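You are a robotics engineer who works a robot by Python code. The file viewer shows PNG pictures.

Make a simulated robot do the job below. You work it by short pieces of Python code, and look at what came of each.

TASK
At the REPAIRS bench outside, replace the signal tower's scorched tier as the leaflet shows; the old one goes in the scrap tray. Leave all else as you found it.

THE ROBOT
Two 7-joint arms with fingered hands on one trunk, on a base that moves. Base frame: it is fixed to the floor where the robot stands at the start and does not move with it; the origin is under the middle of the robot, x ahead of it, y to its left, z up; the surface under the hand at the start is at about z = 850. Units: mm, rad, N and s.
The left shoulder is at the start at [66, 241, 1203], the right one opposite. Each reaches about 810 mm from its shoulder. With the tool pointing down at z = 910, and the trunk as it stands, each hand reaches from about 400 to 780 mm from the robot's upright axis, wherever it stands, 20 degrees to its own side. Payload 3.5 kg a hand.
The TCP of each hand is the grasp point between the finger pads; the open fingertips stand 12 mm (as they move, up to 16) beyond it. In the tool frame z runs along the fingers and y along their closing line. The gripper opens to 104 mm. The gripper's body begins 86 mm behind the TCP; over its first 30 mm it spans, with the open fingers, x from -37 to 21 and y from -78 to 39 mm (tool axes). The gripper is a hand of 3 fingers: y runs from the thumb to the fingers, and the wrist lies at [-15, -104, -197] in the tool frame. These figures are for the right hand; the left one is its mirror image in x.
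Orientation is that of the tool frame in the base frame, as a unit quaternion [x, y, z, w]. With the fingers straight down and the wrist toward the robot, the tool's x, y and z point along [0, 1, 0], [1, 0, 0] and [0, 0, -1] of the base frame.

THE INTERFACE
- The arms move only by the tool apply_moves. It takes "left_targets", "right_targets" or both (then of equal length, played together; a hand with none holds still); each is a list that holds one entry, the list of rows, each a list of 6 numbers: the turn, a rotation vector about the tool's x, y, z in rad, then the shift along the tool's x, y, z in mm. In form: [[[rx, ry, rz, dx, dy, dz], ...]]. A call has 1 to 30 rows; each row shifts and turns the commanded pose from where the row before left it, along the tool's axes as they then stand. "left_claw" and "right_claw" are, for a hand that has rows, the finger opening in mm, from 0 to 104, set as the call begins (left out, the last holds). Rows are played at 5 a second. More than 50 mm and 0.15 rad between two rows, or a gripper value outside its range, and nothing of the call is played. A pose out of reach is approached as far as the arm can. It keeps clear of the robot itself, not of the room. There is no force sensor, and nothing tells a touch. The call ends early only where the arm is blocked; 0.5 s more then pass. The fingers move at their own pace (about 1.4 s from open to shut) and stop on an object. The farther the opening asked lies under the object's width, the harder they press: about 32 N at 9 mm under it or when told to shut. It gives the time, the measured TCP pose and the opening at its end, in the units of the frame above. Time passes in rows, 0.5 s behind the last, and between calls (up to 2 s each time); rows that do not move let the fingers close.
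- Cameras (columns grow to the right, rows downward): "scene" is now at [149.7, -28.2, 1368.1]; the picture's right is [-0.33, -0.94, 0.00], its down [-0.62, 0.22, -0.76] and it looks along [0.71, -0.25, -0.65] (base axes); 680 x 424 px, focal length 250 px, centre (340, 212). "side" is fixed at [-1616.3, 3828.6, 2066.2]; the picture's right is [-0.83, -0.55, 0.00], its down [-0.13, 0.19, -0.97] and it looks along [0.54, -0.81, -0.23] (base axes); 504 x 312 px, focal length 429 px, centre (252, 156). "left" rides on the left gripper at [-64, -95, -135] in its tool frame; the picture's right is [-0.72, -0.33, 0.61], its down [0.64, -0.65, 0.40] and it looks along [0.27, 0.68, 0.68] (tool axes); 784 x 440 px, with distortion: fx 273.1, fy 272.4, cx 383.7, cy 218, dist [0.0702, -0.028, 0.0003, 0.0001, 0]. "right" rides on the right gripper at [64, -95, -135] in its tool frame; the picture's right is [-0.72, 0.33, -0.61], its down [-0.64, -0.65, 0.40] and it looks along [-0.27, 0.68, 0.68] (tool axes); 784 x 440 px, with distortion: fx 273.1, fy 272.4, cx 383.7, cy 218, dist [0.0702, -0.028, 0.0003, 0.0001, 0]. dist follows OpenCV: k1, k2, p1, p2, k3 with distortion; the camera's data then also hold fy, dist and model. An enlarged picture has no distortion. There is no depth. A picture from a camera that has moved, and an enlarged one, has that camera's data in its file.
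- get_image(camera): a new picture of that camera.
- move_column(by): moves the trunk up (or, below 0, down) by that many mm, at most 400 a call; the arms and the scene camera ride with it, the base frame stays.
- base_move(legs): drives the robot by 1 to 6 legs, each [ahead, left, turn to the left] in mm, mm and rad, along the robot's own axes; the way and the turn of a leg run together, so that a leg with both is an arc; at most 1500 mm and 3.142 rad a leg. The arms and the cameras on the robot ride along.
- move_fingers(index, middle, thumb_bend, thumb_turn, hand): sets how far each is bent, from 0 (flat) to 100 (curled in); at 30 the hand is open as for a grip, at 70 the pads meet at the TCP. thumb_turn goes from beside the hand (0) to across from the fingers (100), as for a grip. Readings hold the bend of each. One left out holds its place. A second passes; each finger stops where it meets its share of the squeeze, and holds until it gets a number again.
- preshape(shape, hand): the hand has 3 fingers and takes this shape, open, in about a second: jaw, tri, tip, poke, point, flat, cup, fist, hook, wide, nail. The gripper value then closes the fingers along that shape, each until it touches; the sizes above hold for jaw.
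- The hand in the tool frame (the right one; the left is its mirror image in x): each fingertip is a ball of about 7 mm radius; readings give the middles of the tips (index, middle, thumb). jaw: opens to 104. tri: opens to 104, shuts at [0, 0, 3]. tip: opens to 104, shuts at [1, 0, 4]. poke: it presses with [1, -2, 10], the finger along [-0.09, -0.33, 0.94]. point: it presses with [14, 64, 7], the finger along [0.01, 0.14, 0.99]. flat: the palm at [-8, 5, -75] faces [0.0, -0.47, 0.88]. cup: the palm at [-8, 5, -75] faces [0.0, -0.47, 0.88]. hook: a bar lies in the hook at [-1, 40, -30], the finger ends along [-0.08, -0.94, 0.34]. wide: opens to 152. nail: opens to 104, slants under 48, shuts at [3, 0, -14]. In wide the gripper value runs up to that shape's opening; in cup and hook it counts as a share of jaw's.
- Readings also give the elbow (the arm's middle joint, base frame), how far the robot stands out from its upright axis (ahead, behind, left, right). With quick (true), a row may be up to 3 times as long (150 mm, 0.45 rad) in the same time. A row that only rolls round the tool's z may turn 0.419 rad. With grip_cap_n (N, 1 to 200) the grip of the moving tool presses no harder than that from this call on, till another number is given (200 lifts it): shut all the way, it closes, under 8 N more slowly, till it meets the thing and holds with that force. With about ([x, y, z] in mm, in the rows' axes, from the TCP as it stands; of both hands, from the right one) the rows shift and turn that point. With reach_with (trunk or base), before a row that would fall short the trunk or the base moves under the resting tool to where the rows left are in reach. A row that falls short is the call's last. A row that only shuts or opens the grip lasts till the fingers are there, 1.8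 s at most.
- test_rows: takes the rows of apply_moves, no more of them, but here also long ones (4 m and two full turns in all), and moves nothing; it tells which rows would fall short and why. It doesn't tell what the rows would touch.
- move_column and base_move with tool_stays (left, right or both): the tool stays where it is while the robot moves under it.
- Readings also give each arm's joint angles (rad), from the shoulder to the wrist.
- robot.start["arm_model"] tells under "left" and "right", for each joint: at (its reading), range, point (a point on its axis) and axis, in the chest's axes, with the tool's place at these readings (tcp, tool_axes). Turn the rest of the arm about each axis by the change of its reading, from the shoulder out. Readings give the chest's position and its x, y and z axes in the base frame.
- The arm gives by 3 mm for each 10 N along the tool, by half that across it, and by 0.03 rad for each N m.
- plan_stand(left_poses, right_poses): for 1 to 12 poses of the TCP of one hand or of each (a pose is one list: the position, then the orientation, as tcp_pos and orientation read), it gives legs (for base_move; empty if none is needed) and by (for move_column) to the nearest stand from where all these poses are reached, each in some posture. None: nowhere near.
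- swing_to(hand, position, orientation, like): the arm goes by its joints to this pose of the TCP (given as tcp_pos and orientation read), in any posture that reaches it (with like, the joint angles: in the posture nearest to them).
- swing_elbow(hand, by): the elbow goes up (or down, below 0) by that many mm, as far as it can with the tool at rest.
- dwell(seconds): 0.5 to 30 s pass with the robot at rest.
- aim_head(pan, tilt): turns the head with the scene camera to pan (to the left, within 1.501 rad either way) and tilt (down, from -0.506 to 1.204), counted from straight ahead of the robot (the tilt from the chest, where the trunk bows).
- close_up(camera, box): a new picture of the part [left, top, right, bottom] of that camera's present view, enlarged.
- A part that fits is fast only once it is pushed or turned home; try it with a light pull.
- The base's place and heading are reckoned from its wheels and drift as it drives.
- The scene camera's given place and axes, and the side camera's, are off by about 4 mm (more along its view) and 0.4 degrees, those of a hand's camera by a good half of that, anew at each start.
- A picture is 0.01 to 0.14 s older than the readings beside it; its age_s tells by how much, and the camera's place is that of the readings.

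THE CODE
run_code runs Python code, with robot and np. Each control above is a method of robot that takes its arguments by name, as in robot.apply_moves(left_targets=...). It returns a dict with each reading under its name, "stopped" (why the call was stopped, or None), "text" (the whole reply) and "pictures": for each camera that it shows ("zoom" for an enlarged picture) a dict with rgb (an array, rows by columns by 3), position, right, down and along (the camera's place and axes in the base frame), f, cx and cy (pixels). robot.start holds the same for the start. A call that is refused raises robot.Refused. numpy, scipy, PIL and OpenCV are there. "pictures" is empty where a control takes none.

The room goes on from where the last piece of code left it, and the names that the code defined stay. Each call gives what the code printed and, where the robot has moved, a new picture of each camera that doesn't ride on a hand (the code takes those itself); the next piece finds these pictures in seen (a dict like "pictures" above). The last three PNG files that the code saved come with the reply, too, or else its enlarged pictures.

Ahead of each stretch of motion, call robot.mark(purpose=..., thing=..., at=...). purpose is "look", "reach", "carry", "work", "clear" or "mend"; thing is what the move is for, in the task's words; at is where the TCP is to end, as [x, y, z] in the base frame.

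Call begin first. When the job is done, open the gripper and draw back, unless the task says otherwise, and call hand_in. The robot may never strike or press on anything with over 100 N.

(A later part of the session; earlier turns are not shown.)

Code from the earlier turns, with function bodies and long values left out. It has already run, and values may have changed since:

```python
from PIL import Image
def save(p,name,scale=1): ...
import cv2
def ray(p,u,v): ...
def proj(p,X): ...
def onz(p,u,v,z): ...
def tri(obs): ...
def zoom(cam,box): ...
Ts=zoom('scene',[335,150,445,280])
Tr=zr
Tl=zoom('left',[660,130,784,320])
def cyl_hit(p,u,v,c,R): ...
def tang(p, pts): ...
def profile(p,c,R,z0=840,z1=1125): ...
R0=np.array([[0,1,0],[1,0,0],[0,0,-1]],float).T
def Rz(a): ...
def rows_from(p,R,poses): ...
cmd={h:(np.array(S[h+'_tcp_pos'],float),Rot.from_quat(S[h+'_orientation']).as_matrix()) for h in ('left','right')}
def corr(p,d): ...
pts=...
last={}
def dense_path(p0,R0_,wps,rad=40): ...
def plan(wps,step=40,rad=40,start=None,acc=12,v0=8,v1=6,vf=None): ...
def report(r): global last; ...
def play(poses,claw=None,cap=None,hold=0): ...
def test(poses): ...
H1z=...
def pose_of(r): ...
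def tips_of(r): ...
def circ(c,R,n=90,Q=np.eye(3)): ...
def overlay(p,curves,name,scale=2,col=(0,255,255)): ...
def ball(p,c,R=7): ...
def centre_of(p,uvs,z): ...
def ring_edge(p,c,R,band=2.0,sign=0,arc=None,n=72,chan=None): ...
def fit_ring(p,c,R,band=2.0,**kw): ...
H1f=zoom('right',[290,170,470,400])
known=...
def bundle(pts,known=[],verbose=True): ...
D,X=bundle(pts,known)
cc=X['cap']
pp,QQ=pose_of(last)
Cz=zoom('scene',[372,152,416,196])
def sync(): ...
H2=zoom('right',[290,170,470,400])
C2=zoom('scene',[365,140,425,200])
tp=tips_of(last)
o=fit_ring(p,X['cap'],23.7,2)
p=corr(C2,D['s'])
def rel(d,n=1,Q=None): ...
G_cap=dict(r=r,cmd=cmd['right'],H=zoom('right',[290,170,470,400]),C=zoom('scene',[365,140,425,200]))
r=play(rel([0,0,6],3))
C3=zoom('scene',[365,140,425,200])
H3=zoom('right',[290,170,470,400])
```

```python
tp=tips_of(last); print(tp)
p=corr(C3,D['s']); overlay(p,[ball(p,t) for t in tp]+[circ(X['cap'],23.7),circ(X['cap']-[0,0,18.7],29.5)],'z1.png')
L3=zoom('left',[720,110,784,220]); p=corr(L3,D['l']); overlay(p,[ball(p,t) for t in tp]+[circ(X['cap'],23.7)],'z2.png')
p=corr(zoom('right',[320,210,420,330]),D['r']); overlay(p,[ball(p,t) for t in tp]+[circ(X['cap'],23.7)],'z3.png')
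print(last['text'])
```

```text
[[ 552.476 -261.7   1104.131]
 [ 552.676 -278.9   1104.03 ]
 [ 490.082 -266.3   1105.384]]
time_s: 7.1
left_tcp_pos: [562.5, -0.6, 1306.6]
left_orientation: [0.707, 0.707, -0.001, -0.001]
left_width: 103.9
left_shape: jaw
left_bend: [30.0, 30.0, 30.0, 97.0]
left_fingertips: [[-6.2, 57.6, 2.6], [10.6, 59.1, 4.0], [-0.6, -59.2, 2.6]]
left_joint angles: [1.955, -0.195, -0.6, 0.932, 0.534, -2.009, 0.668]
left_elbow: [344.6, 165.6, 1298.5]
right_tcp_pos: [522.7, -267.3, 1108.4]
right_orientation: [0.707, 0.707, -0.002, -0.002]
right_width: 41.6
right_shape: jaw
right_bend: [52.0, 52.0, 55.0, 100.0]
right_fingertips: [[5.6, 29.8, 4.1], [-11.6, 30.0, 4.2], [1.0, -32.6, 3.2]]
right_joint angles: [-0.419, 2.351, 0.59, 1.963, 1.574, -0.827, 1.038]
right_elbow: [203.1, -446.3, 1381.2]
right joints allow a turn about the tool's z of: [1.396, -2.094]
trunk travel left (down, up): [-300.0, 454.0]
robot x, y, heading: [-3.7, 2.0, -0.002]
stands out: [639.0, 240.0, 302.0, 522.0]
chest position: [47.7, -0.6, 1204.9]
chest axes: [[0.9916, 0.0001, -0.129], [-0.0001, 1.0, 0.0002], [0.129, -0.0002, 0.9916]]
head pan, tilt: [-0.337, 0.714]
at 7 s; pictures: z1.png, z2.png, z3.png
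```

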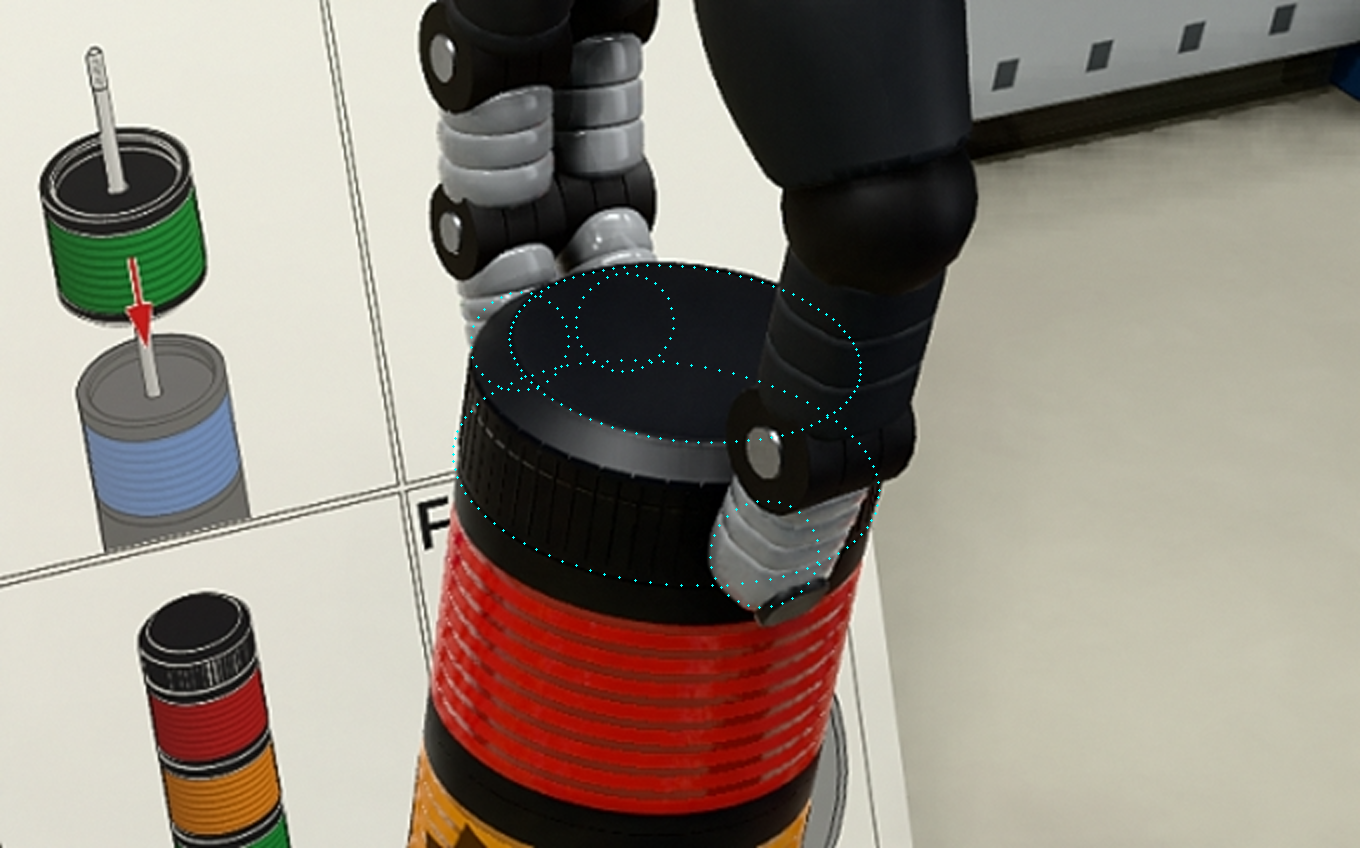

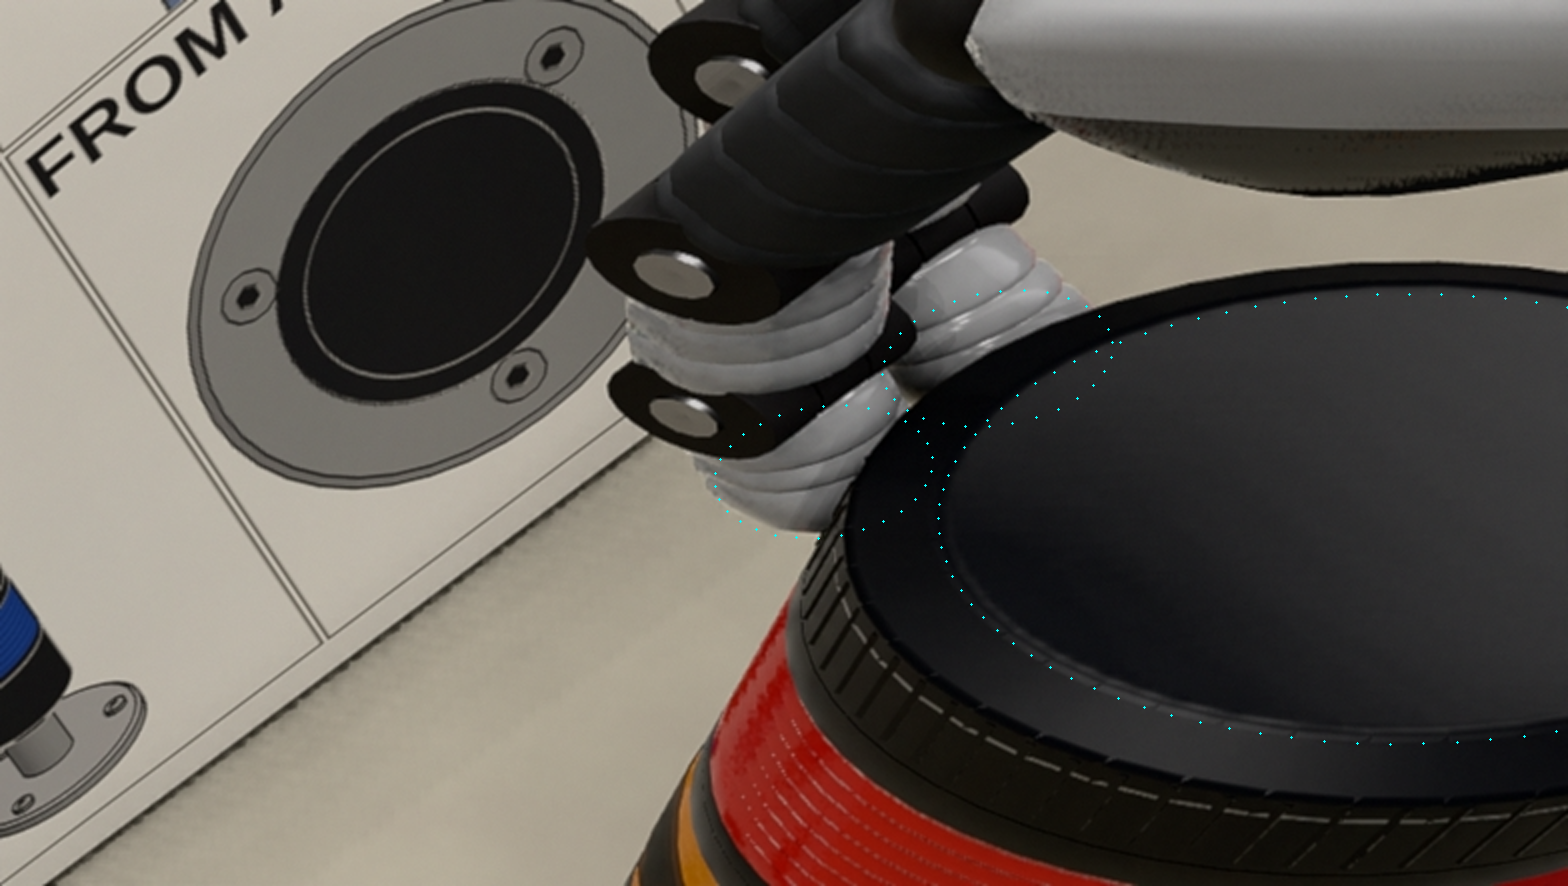

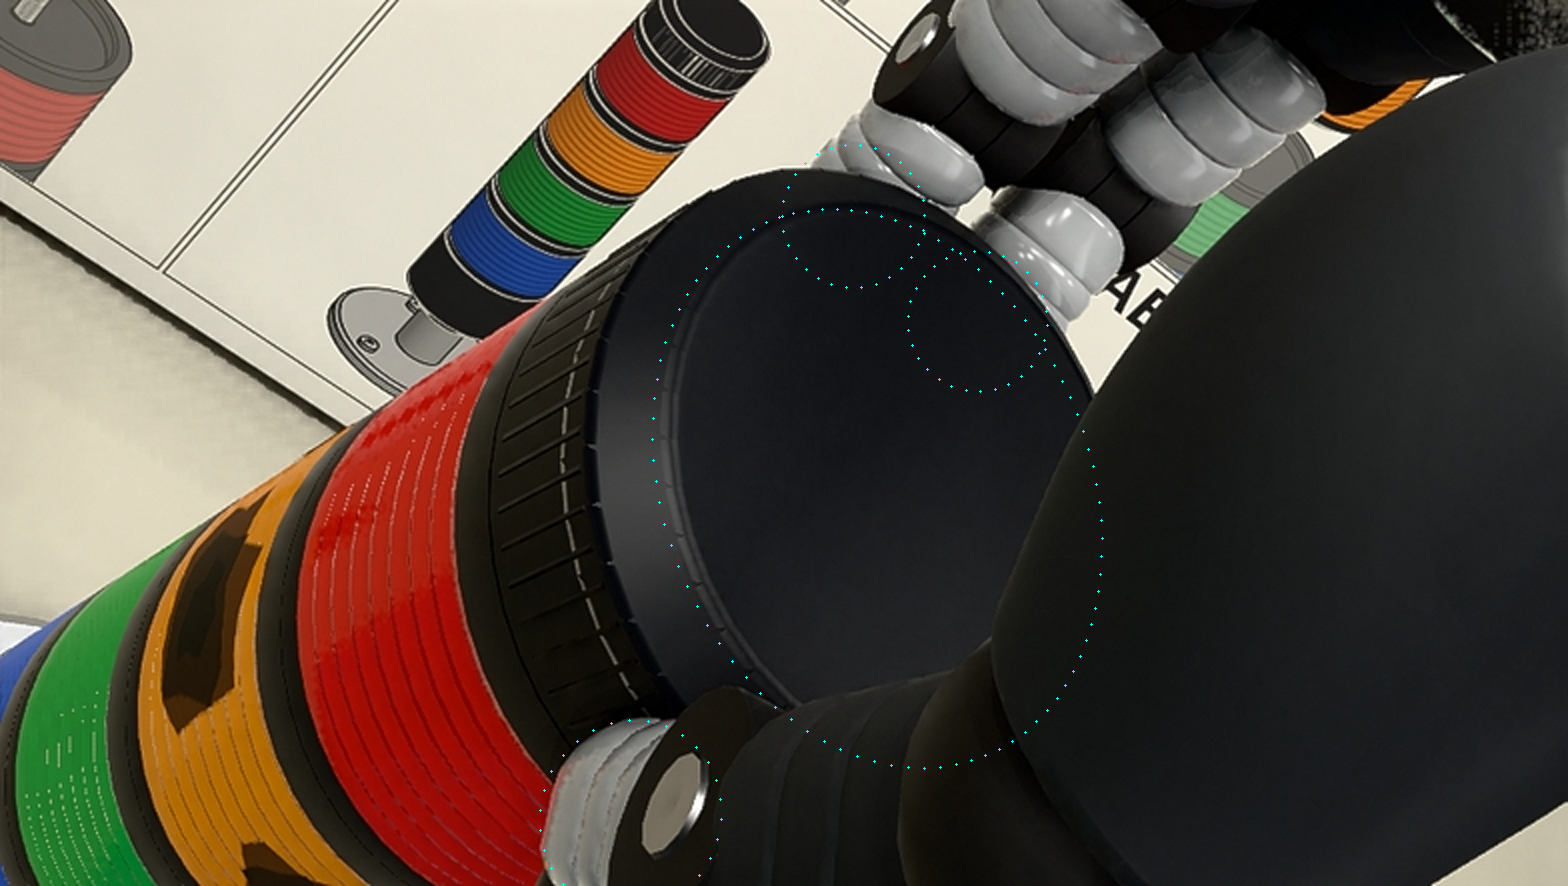

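```python
robot.mark(purpose='work',thing='tower cap',at=[522.5,-268,1119])
r=play(rel([0,0,5],3))
C3=zoom('scene',[365,140,425,200]); H3=zoom('right',[320,210,420,330])
save(C3,'z2.png',2); save(H3,'z3.png',2)
```

```text
t 7.8 stop None tcp [ 524.7 -266.7 1110.2] err [ 3.2  0.6 -8.8] roterr(base) [0.    0.006 0.003] w 40.3
  tips [[5.9, 28.9, 3.9], [-11.6, 30.0, 4.2], [1.1, -33.4, 2.2]] bend [53.0, 52.0, 55.0, 100.0] q [-0.417, 2.351, 0.592, 1.963, 1.578, -0.829, 1.035] elbow [200.7, -442.8, 1381.0] base [-3.7, 2.0, -0.002] chest [49.3, -1.4, 1205.0]
at 8 s; pictures: scene, side, z2.png, z3.png
```

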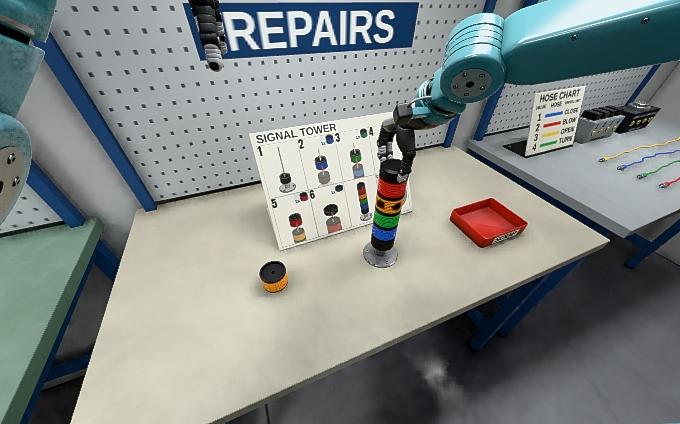

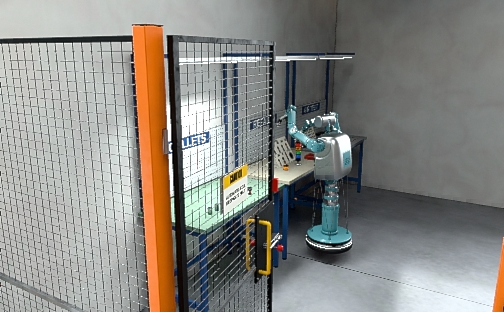

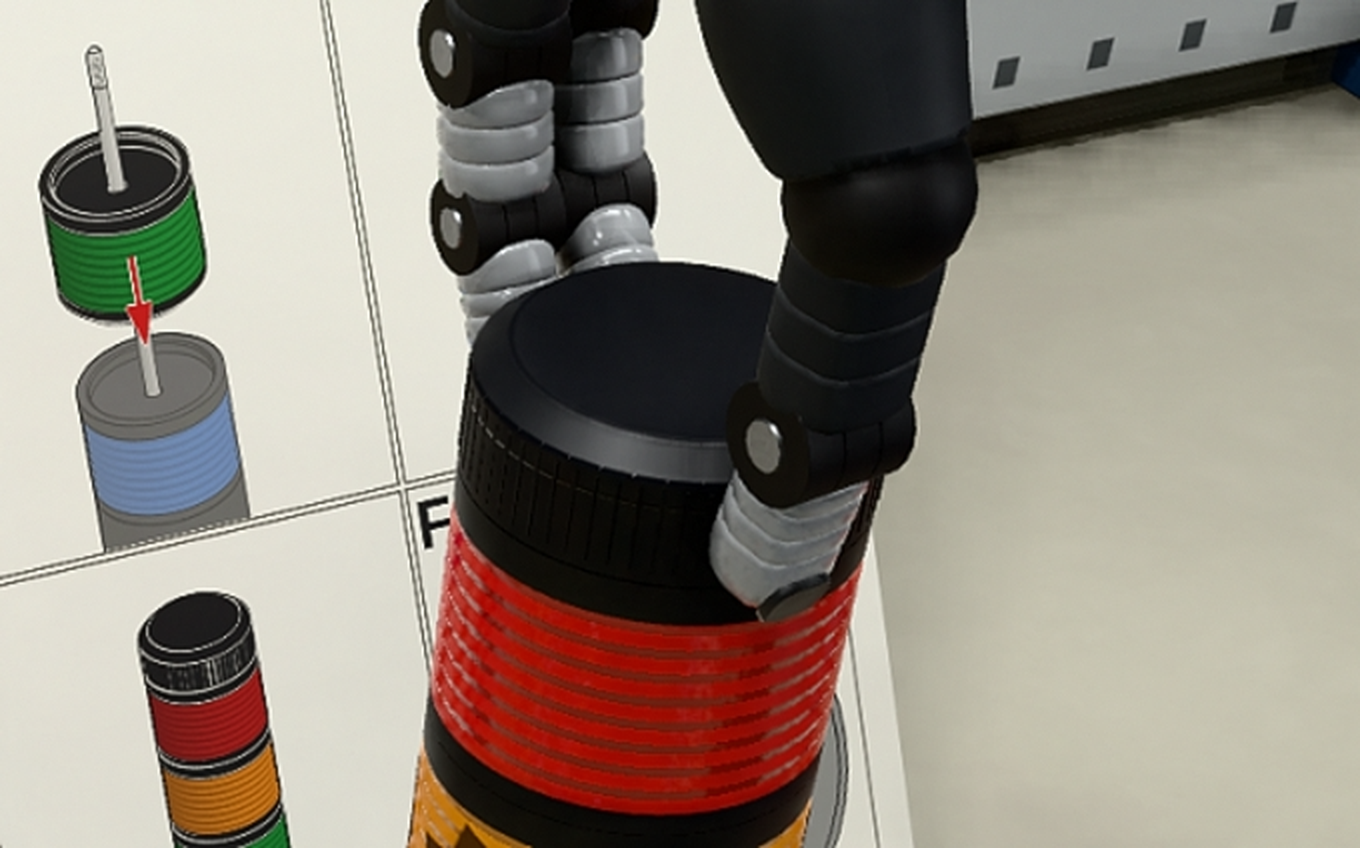

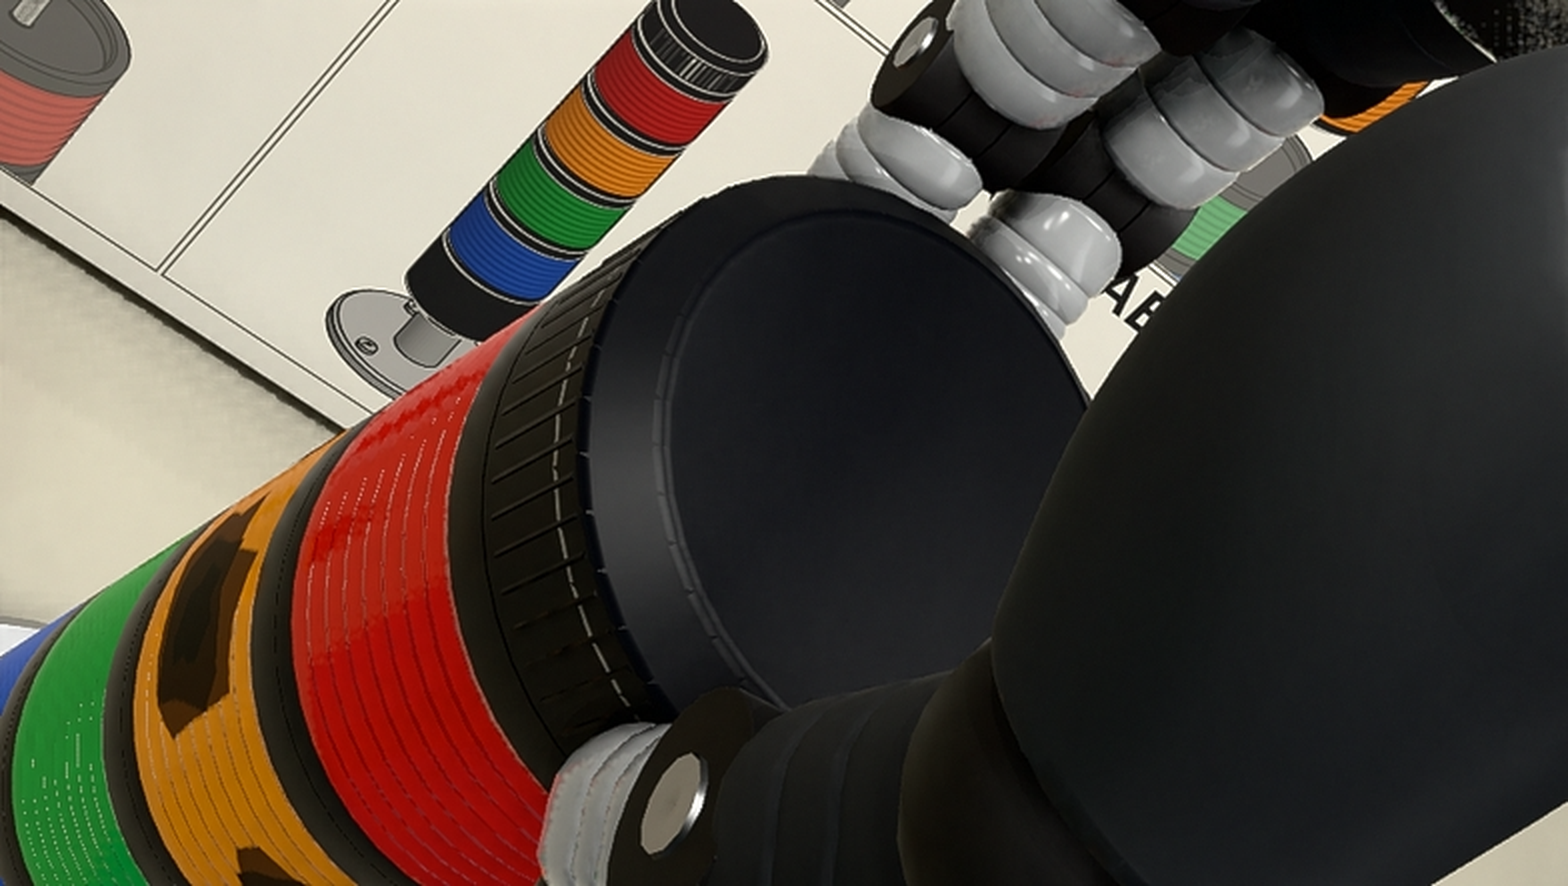

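```python
F=robot.get_image(camera='right')['pictures']['right']; save(F,'r.png',1.5)
a=proj(F,[760,-60,1080]); print(a)
Z=zoom('right',[235,165,310,240]); save(Z,'z1.png',2)
Z=zoom('right',[255,0,315,50]); save(Z,'z2.png',2)
```

```text
[[294.148 -10.427]]
at 8 s; pictures: r.png, z1.png, z2.png
```

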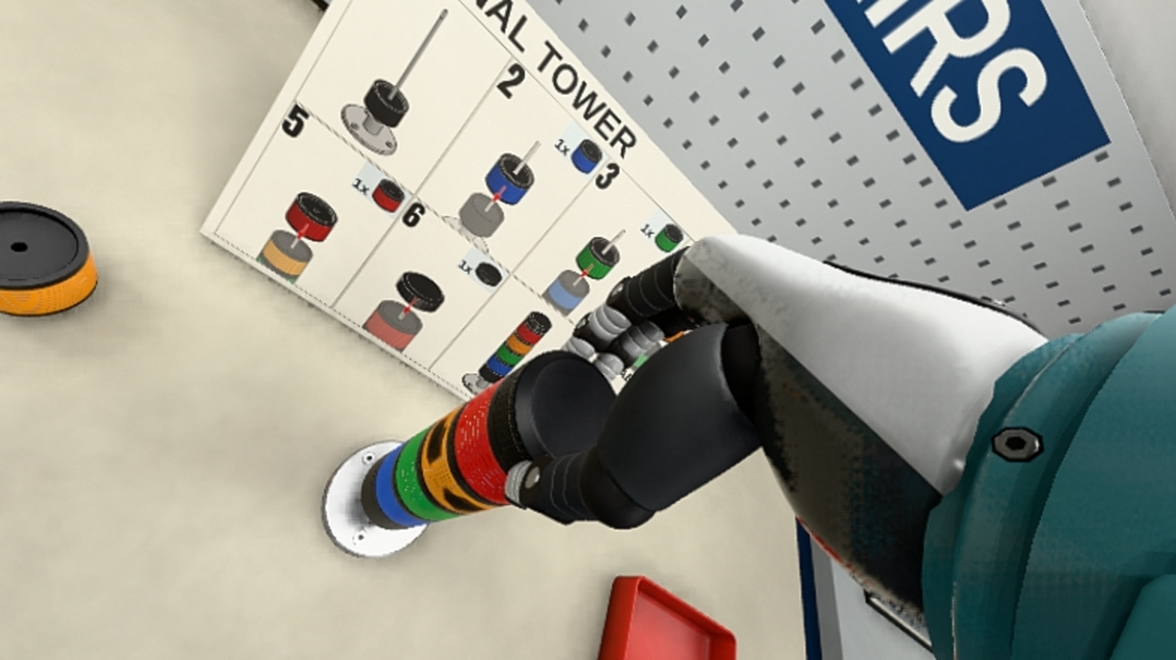

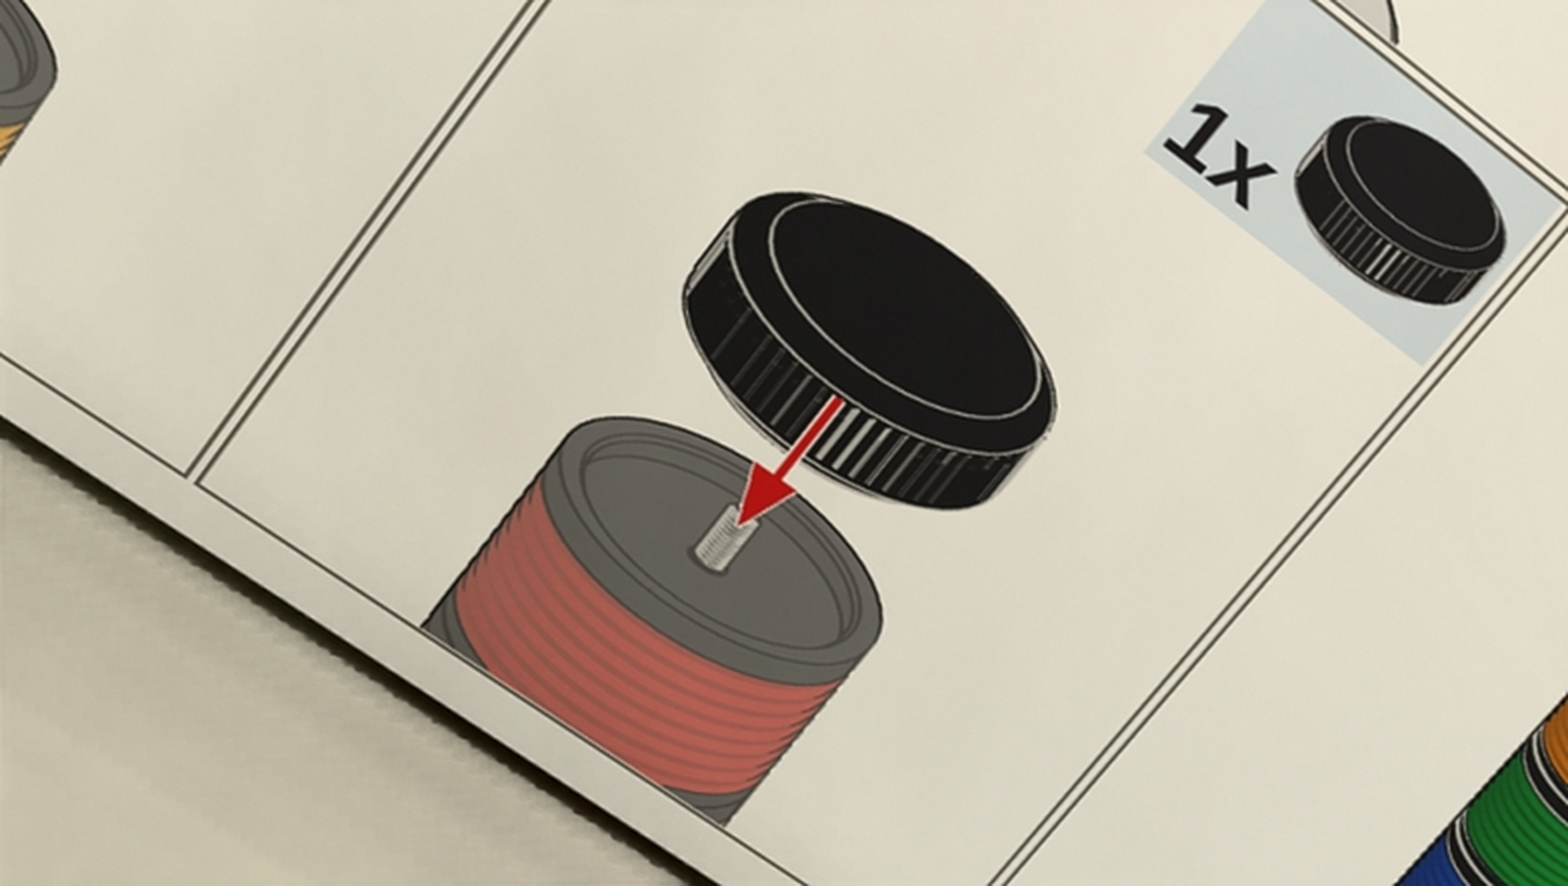

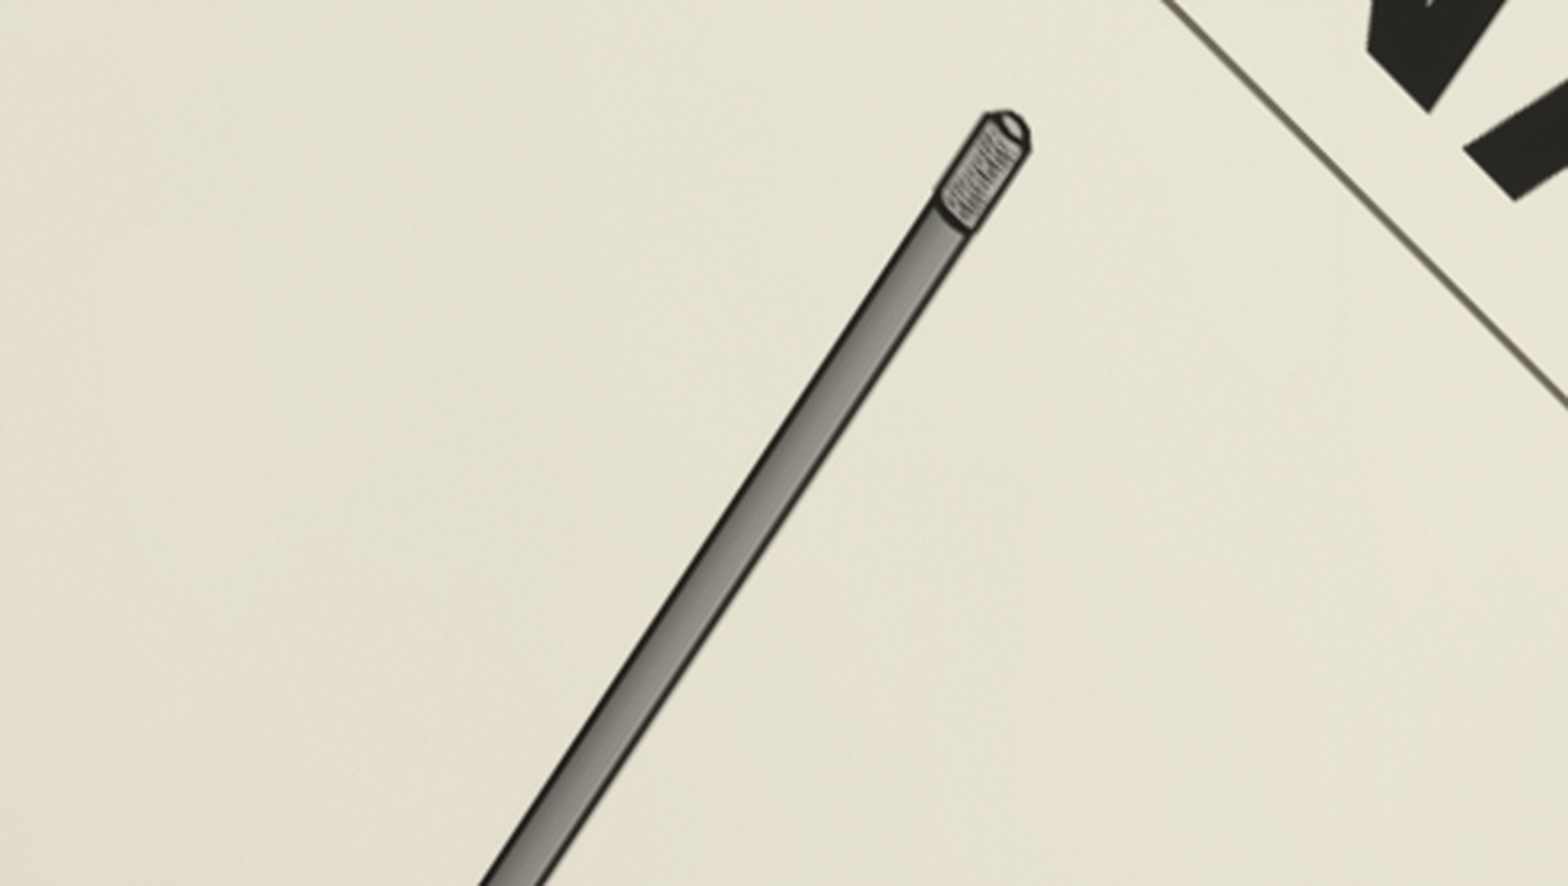

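```python
p0,Q0=G_cap['cmd']
c_tool=np.array([-2.8,-1.6,0])
axis_c=p0+Q0@c_tool   # cap axis in commanded coordinates
yaw=0.0
def at_yaw(y,z,c=None,ct=None):
    c=axis_c if c is None else c; ct=c_tool if ct is None else ct
    Q=Rz(y)@R0; return (np.array([c[0],c[1],z])-Q@ct,Q)
print(p0,axis_c)
ps=[at_yaw(0,1114),at_yaw(0,1110)]+[at_yaw(y,1110) for y in (0.05,0.15,0.28,0.42,0.55)]
robot.mark(purpose='work',thing='tower cap',at=list(ps[-1][0]))
if test(ps): r=play(ps); yaw=0.55
C4=zoom('scene',[365,140,425,200]); H4=zoom('right',[320,210,420,330])
save(C4,'z2.png',2); save(H4,'z3.png',2)
print([l for l in r['text'].split('\n') if 'allow' in l])
```

```text
[ 521.5 -267.3 1108. ] [ 519.9 -270.1 1108. ]
7 rows: every row is in reach
t 9.7 stop None tcp [ 521.8 -265.2 1108.2] err [ 1.999  1.677 -1.8  ] roterr(base) [ 0.001 -0.003 -0.001] w 40.3
  tips [[5.9, 28.9, 3.9], [-11.6, 30.0, 4.2], [1.1, -33.2, 2.7]] bend [53.0, 52.0, 55.0, 100.0] q [-0.562, 2.175, 0.752, 1.833, 1.93, -0.782, 0.12] elbow [198.8, -477.4, 1336.2] base [-3.7, 2.0, -0.002] chest [47.6, -0.1, 1205.2]
["right joints allow a turn about the tool's z of: [1.92, -1.571]"]
at 10 s; pictures: scene, side, z2.png, z3.png
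```

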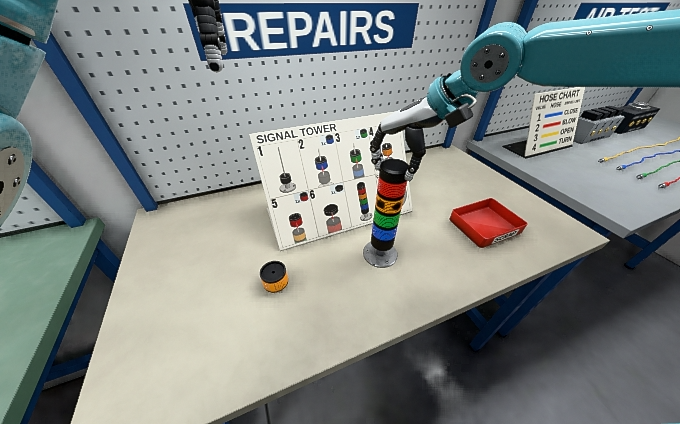

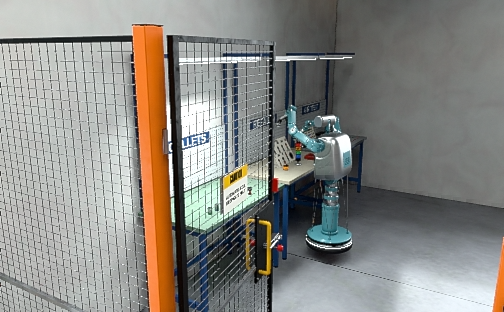

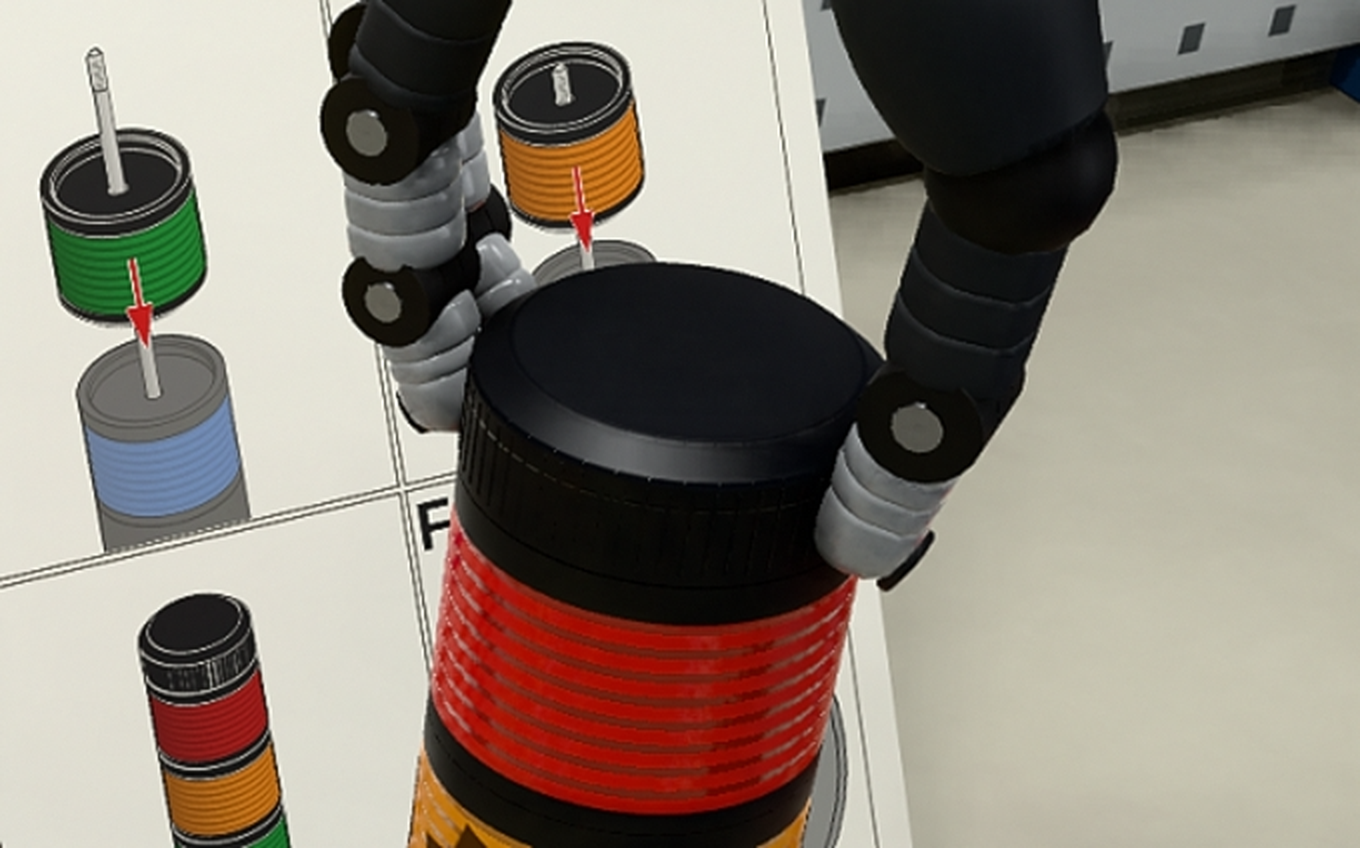

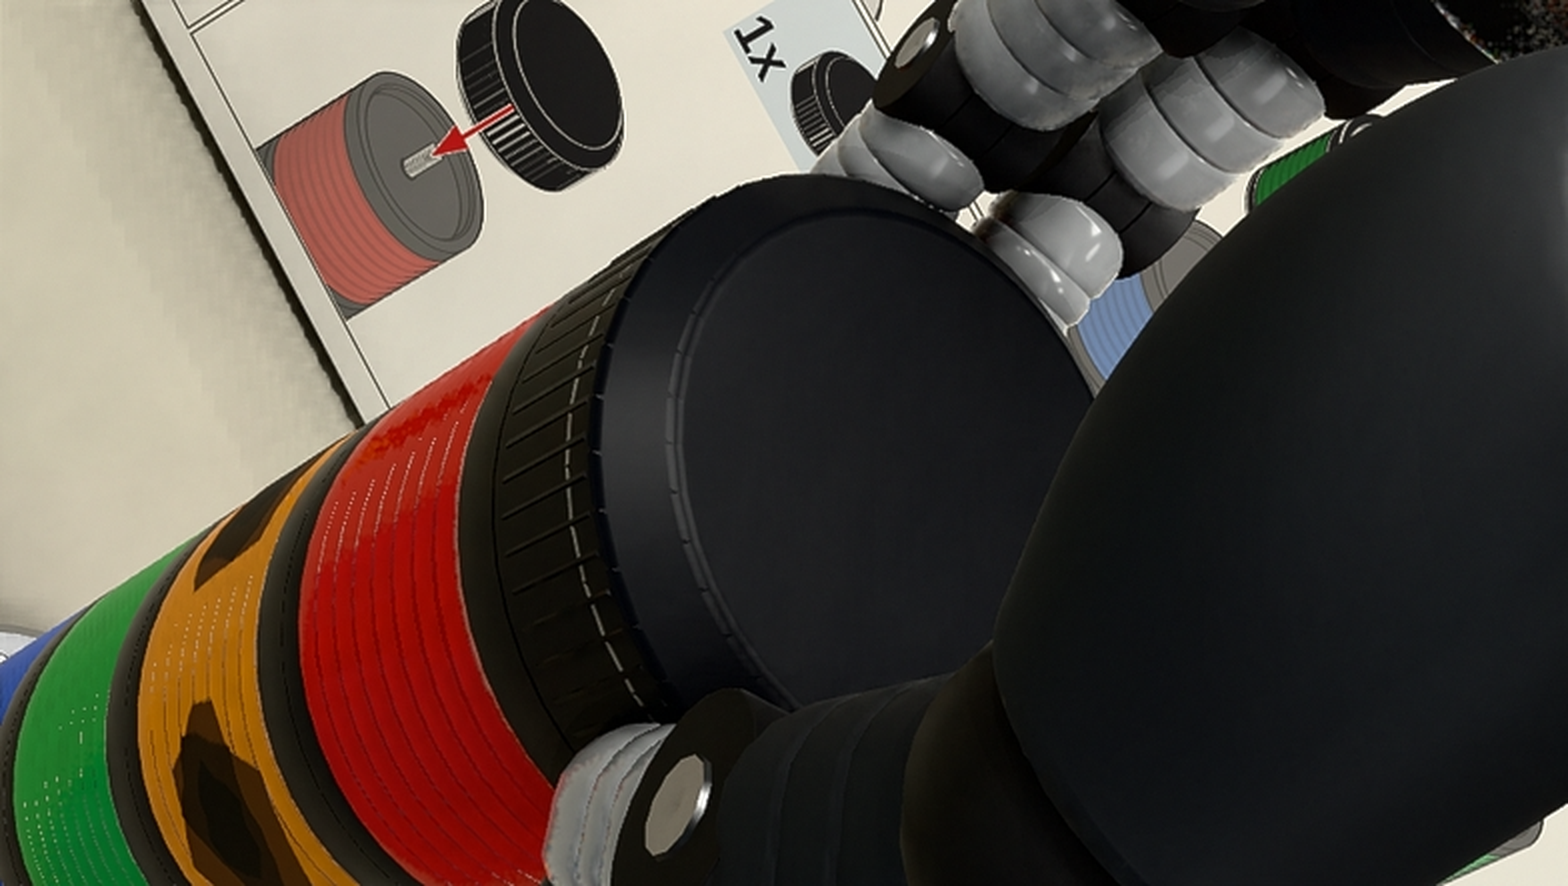

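```python
def roll(dy,step=0.3,claw=None,cap=None,ct=None,pre=[],post=[],dry=False):
    # turn about the cap's axis by dy (base z, + = anticlockwise from above)
    global yaw
    ct=c_tool if ct is None else ct
    n=max(1,int(np.ceil(abs(dy)/step)))+1
    w=np.ones(n); w[0]=w[-1]=0.5; w=w/w.sum()*dy
    rows=[[0,0,0,0,0,-float(d)] for d in pre]+[[0,0,-float(a),0,0,0] for a in w]+[[0,0,0,0,0,-float(d)] for d in post]
    kw=dict(right_targets=[rows],about=list(map(float,ct)))
    if dry: print(robot.test_rows(**kw)['text'].split('\n')[0]); return
    if claw is not None: kw['right_claw']=claw
    if cap is not None: kw['grip_cap_n']=cap
    r=robot.apply_moves(**kw)
    p,Q=cmd['right']; c=p+Q@ct; Q2=Rz(dy)@Q; cmd['right']=(c-Q2@ct+np.array([0,0,sum(pre)+sum(post)]),Q2); yaw+=dy
    report(r); print('yaw',yaw,[l for l in r['text'].split('\n') if 'allow' in l])
    if r['stopped']: print(r['text'])
    return r
roll(1.45,dry=True)
robot.mark(purpose='work',thing='tower cap',at=list(at_yaw(2.0,1111)[0]))
r=roll(1.45,pre=[1.0])
C5=zoom('scene',[365,140,425,200]); H5=zoom('right',[320,210,420,330])
save(C5,'z2.png',2); save(H5,'z3.png',2)
```

```text
every row is in reach
t 11.4 stop None tcp [ 518.  -268.2 1109.7] err [ 1.312  1.61  -1.3  ] roterr(base) [ 0.007  0.004 -0.004] w 40.2
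  tips [[5.9, 28.9, 3.9], [-11.6, 30.0, 4.2], [1.6, -33.8, 2.5]] bend [53.0, 53.0, 55.0, 100.0] q [-1.059, 2.452, 1.187, 1.028, 2.539, -1.686, -1.656] elbow [302.0, -409.4, 1287.5] base [-3.7, 2.0, -0.002] chest [47.6, -0.4, 1205.2]
yaw 2.0 ["right joints allow a turn about the tool's z of: [3.316, -0.175]"]
at 11 s; pictures: scene, side, z2.png, z3.png
```

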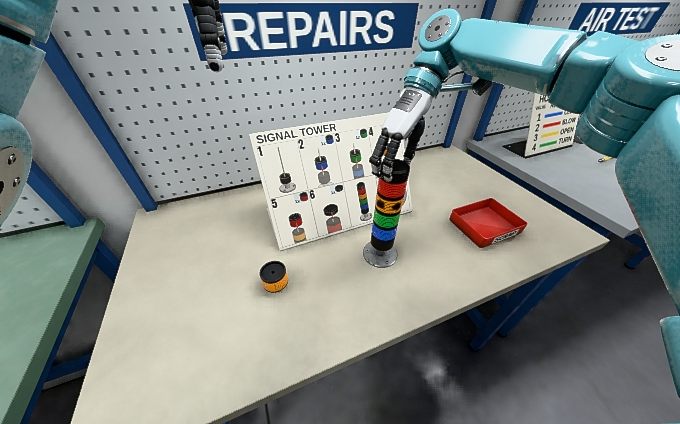

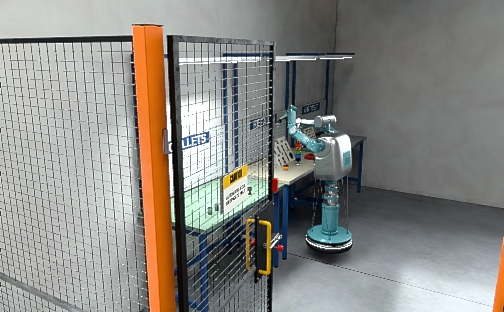

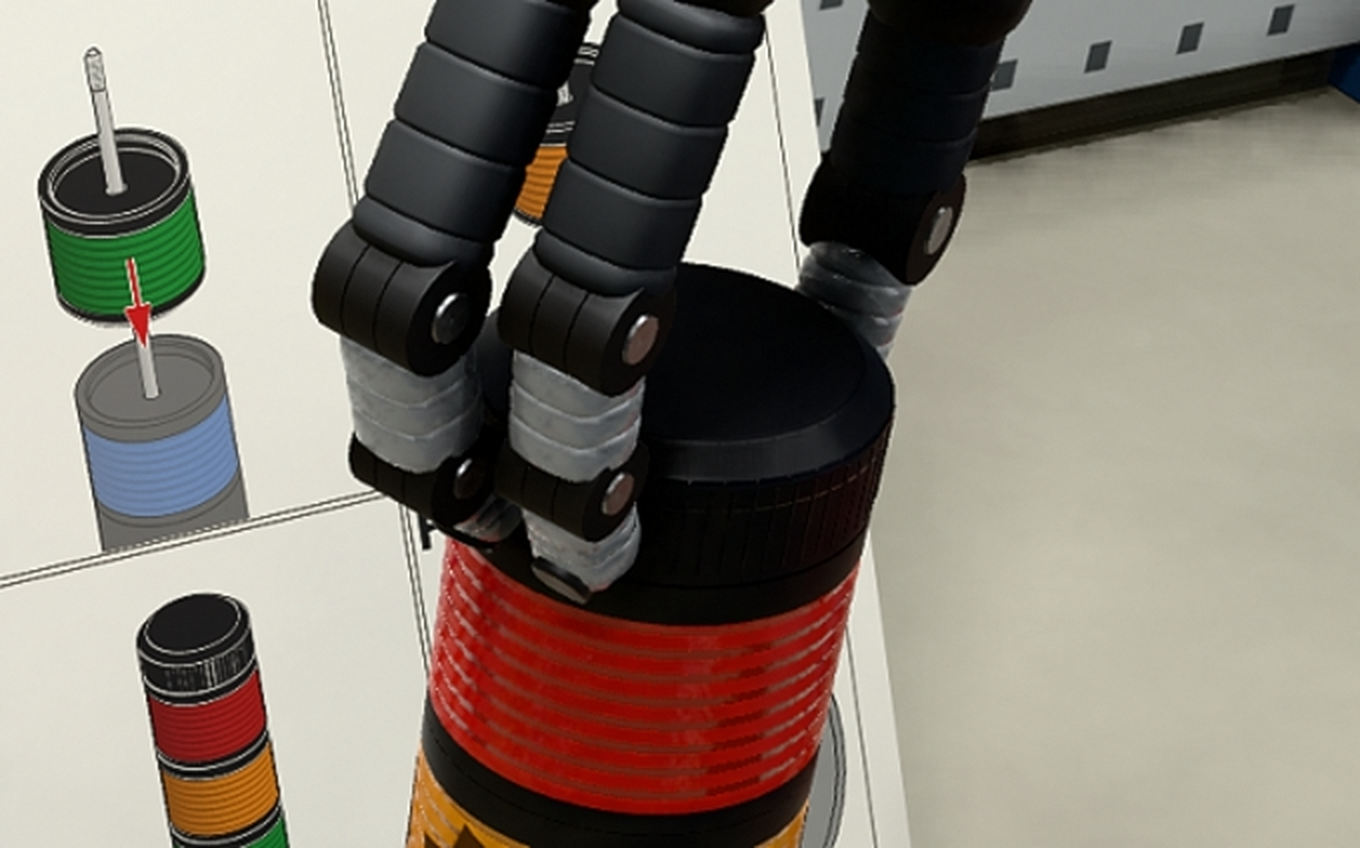

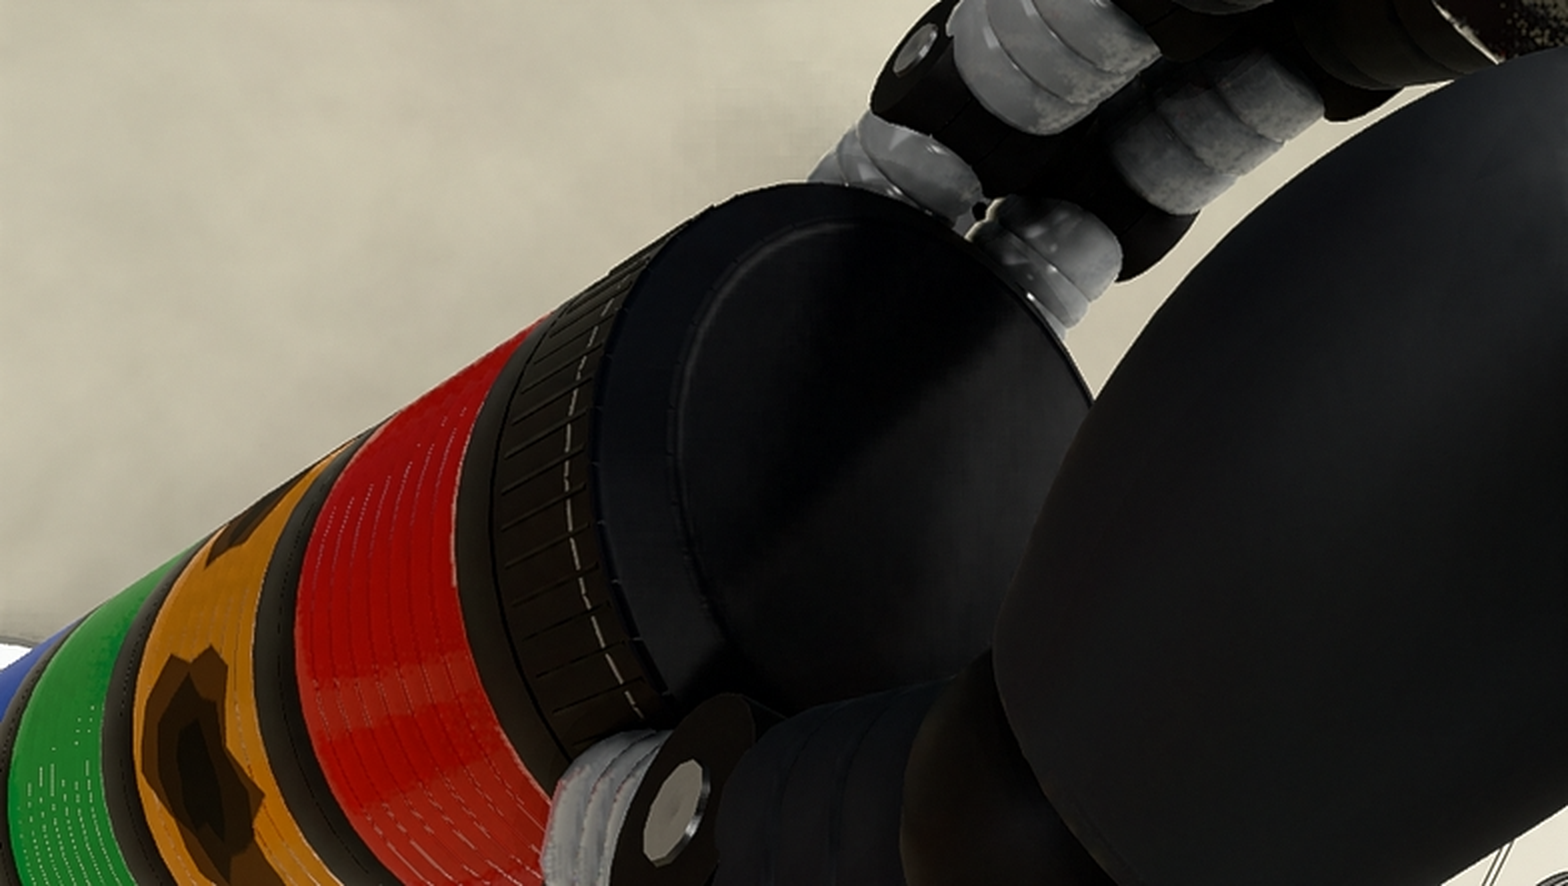

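```python
def cap_rise(p,azs=(-20,-5,10)):
    p=corr(p,D['s']); c=X['cap'][:2]; o=p['position'][:2]; a0=np.arctan2(*(o-c)[::-1]); out=[]
    g=p['rgb'].astype(np.float32); prof=[]
    zs=np.arange(1084,1124,0.1)
    for a in np.radians(np.arange(azs[0],azs[-1],1.0)):
        d=np.array([np.cos(a0+a),np.sin(a0+a)])
        uv=proj(p,np.c_[np.tile(c+d*29.3,(len(zs),1)),zs])
        prof.append(cv2.remap(g,uv[:,0:1].astype(np.float32),uv[:,1:2].astype(np.float32),cv2.INTER_CUBIC)[:,0])
    m=np.mean(prof,0); red=np.gradient(m[:,0]); i=np.argmin(red[:150]); 
    b=np.gradient(np.convolve(m[:,2],np.ones(5)/5,'same')); j=np.argmax(b[280:360])+280
    w=np.clip(b[j-6:j+7],0,None); w2=np.clip(-red[i-6:i+7],0,None)
    zr=(zs[i-6:i+7]*w2).sum()/w2.sum(); zc=(zs[j-6:j+7]*w).sum()/w.sum()
    return zr,zc,zc-zr
for n,p in [('C2',C2),('grip',G_cap['C']),('C3',C3),('C4',C4),('C5',C5)]: print(n,np.round(cap_rise(p,(-10,12)),2),np.round(cap_rise(p,(0,20)),2))
Z=zoom('scene',[378,160,412,190]); im=np.clip((Z['rgb']/255.)**0.5*255,0,255).astype(np.uint8); Image.fromarray(im).resize((1360,848)).save('z1.png')
```

```text
C2 [1092.96 1115.49   22.53] [1092.92 1115.48   22.57]
grip [1092.98 1115.5    22.51] [1092.94 1115.52   22.58]
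C3 [1092.93 1115.44   22.51] [1092.9  1115.47   22.57]
C4 [1093.   1115.55   22.55] [1092.95 1115.54   22.59]
C5 [1093.01 1115.9    22.89] [1092.97 1115.8    22.83]
at 11 s; pictures: z1.png
```

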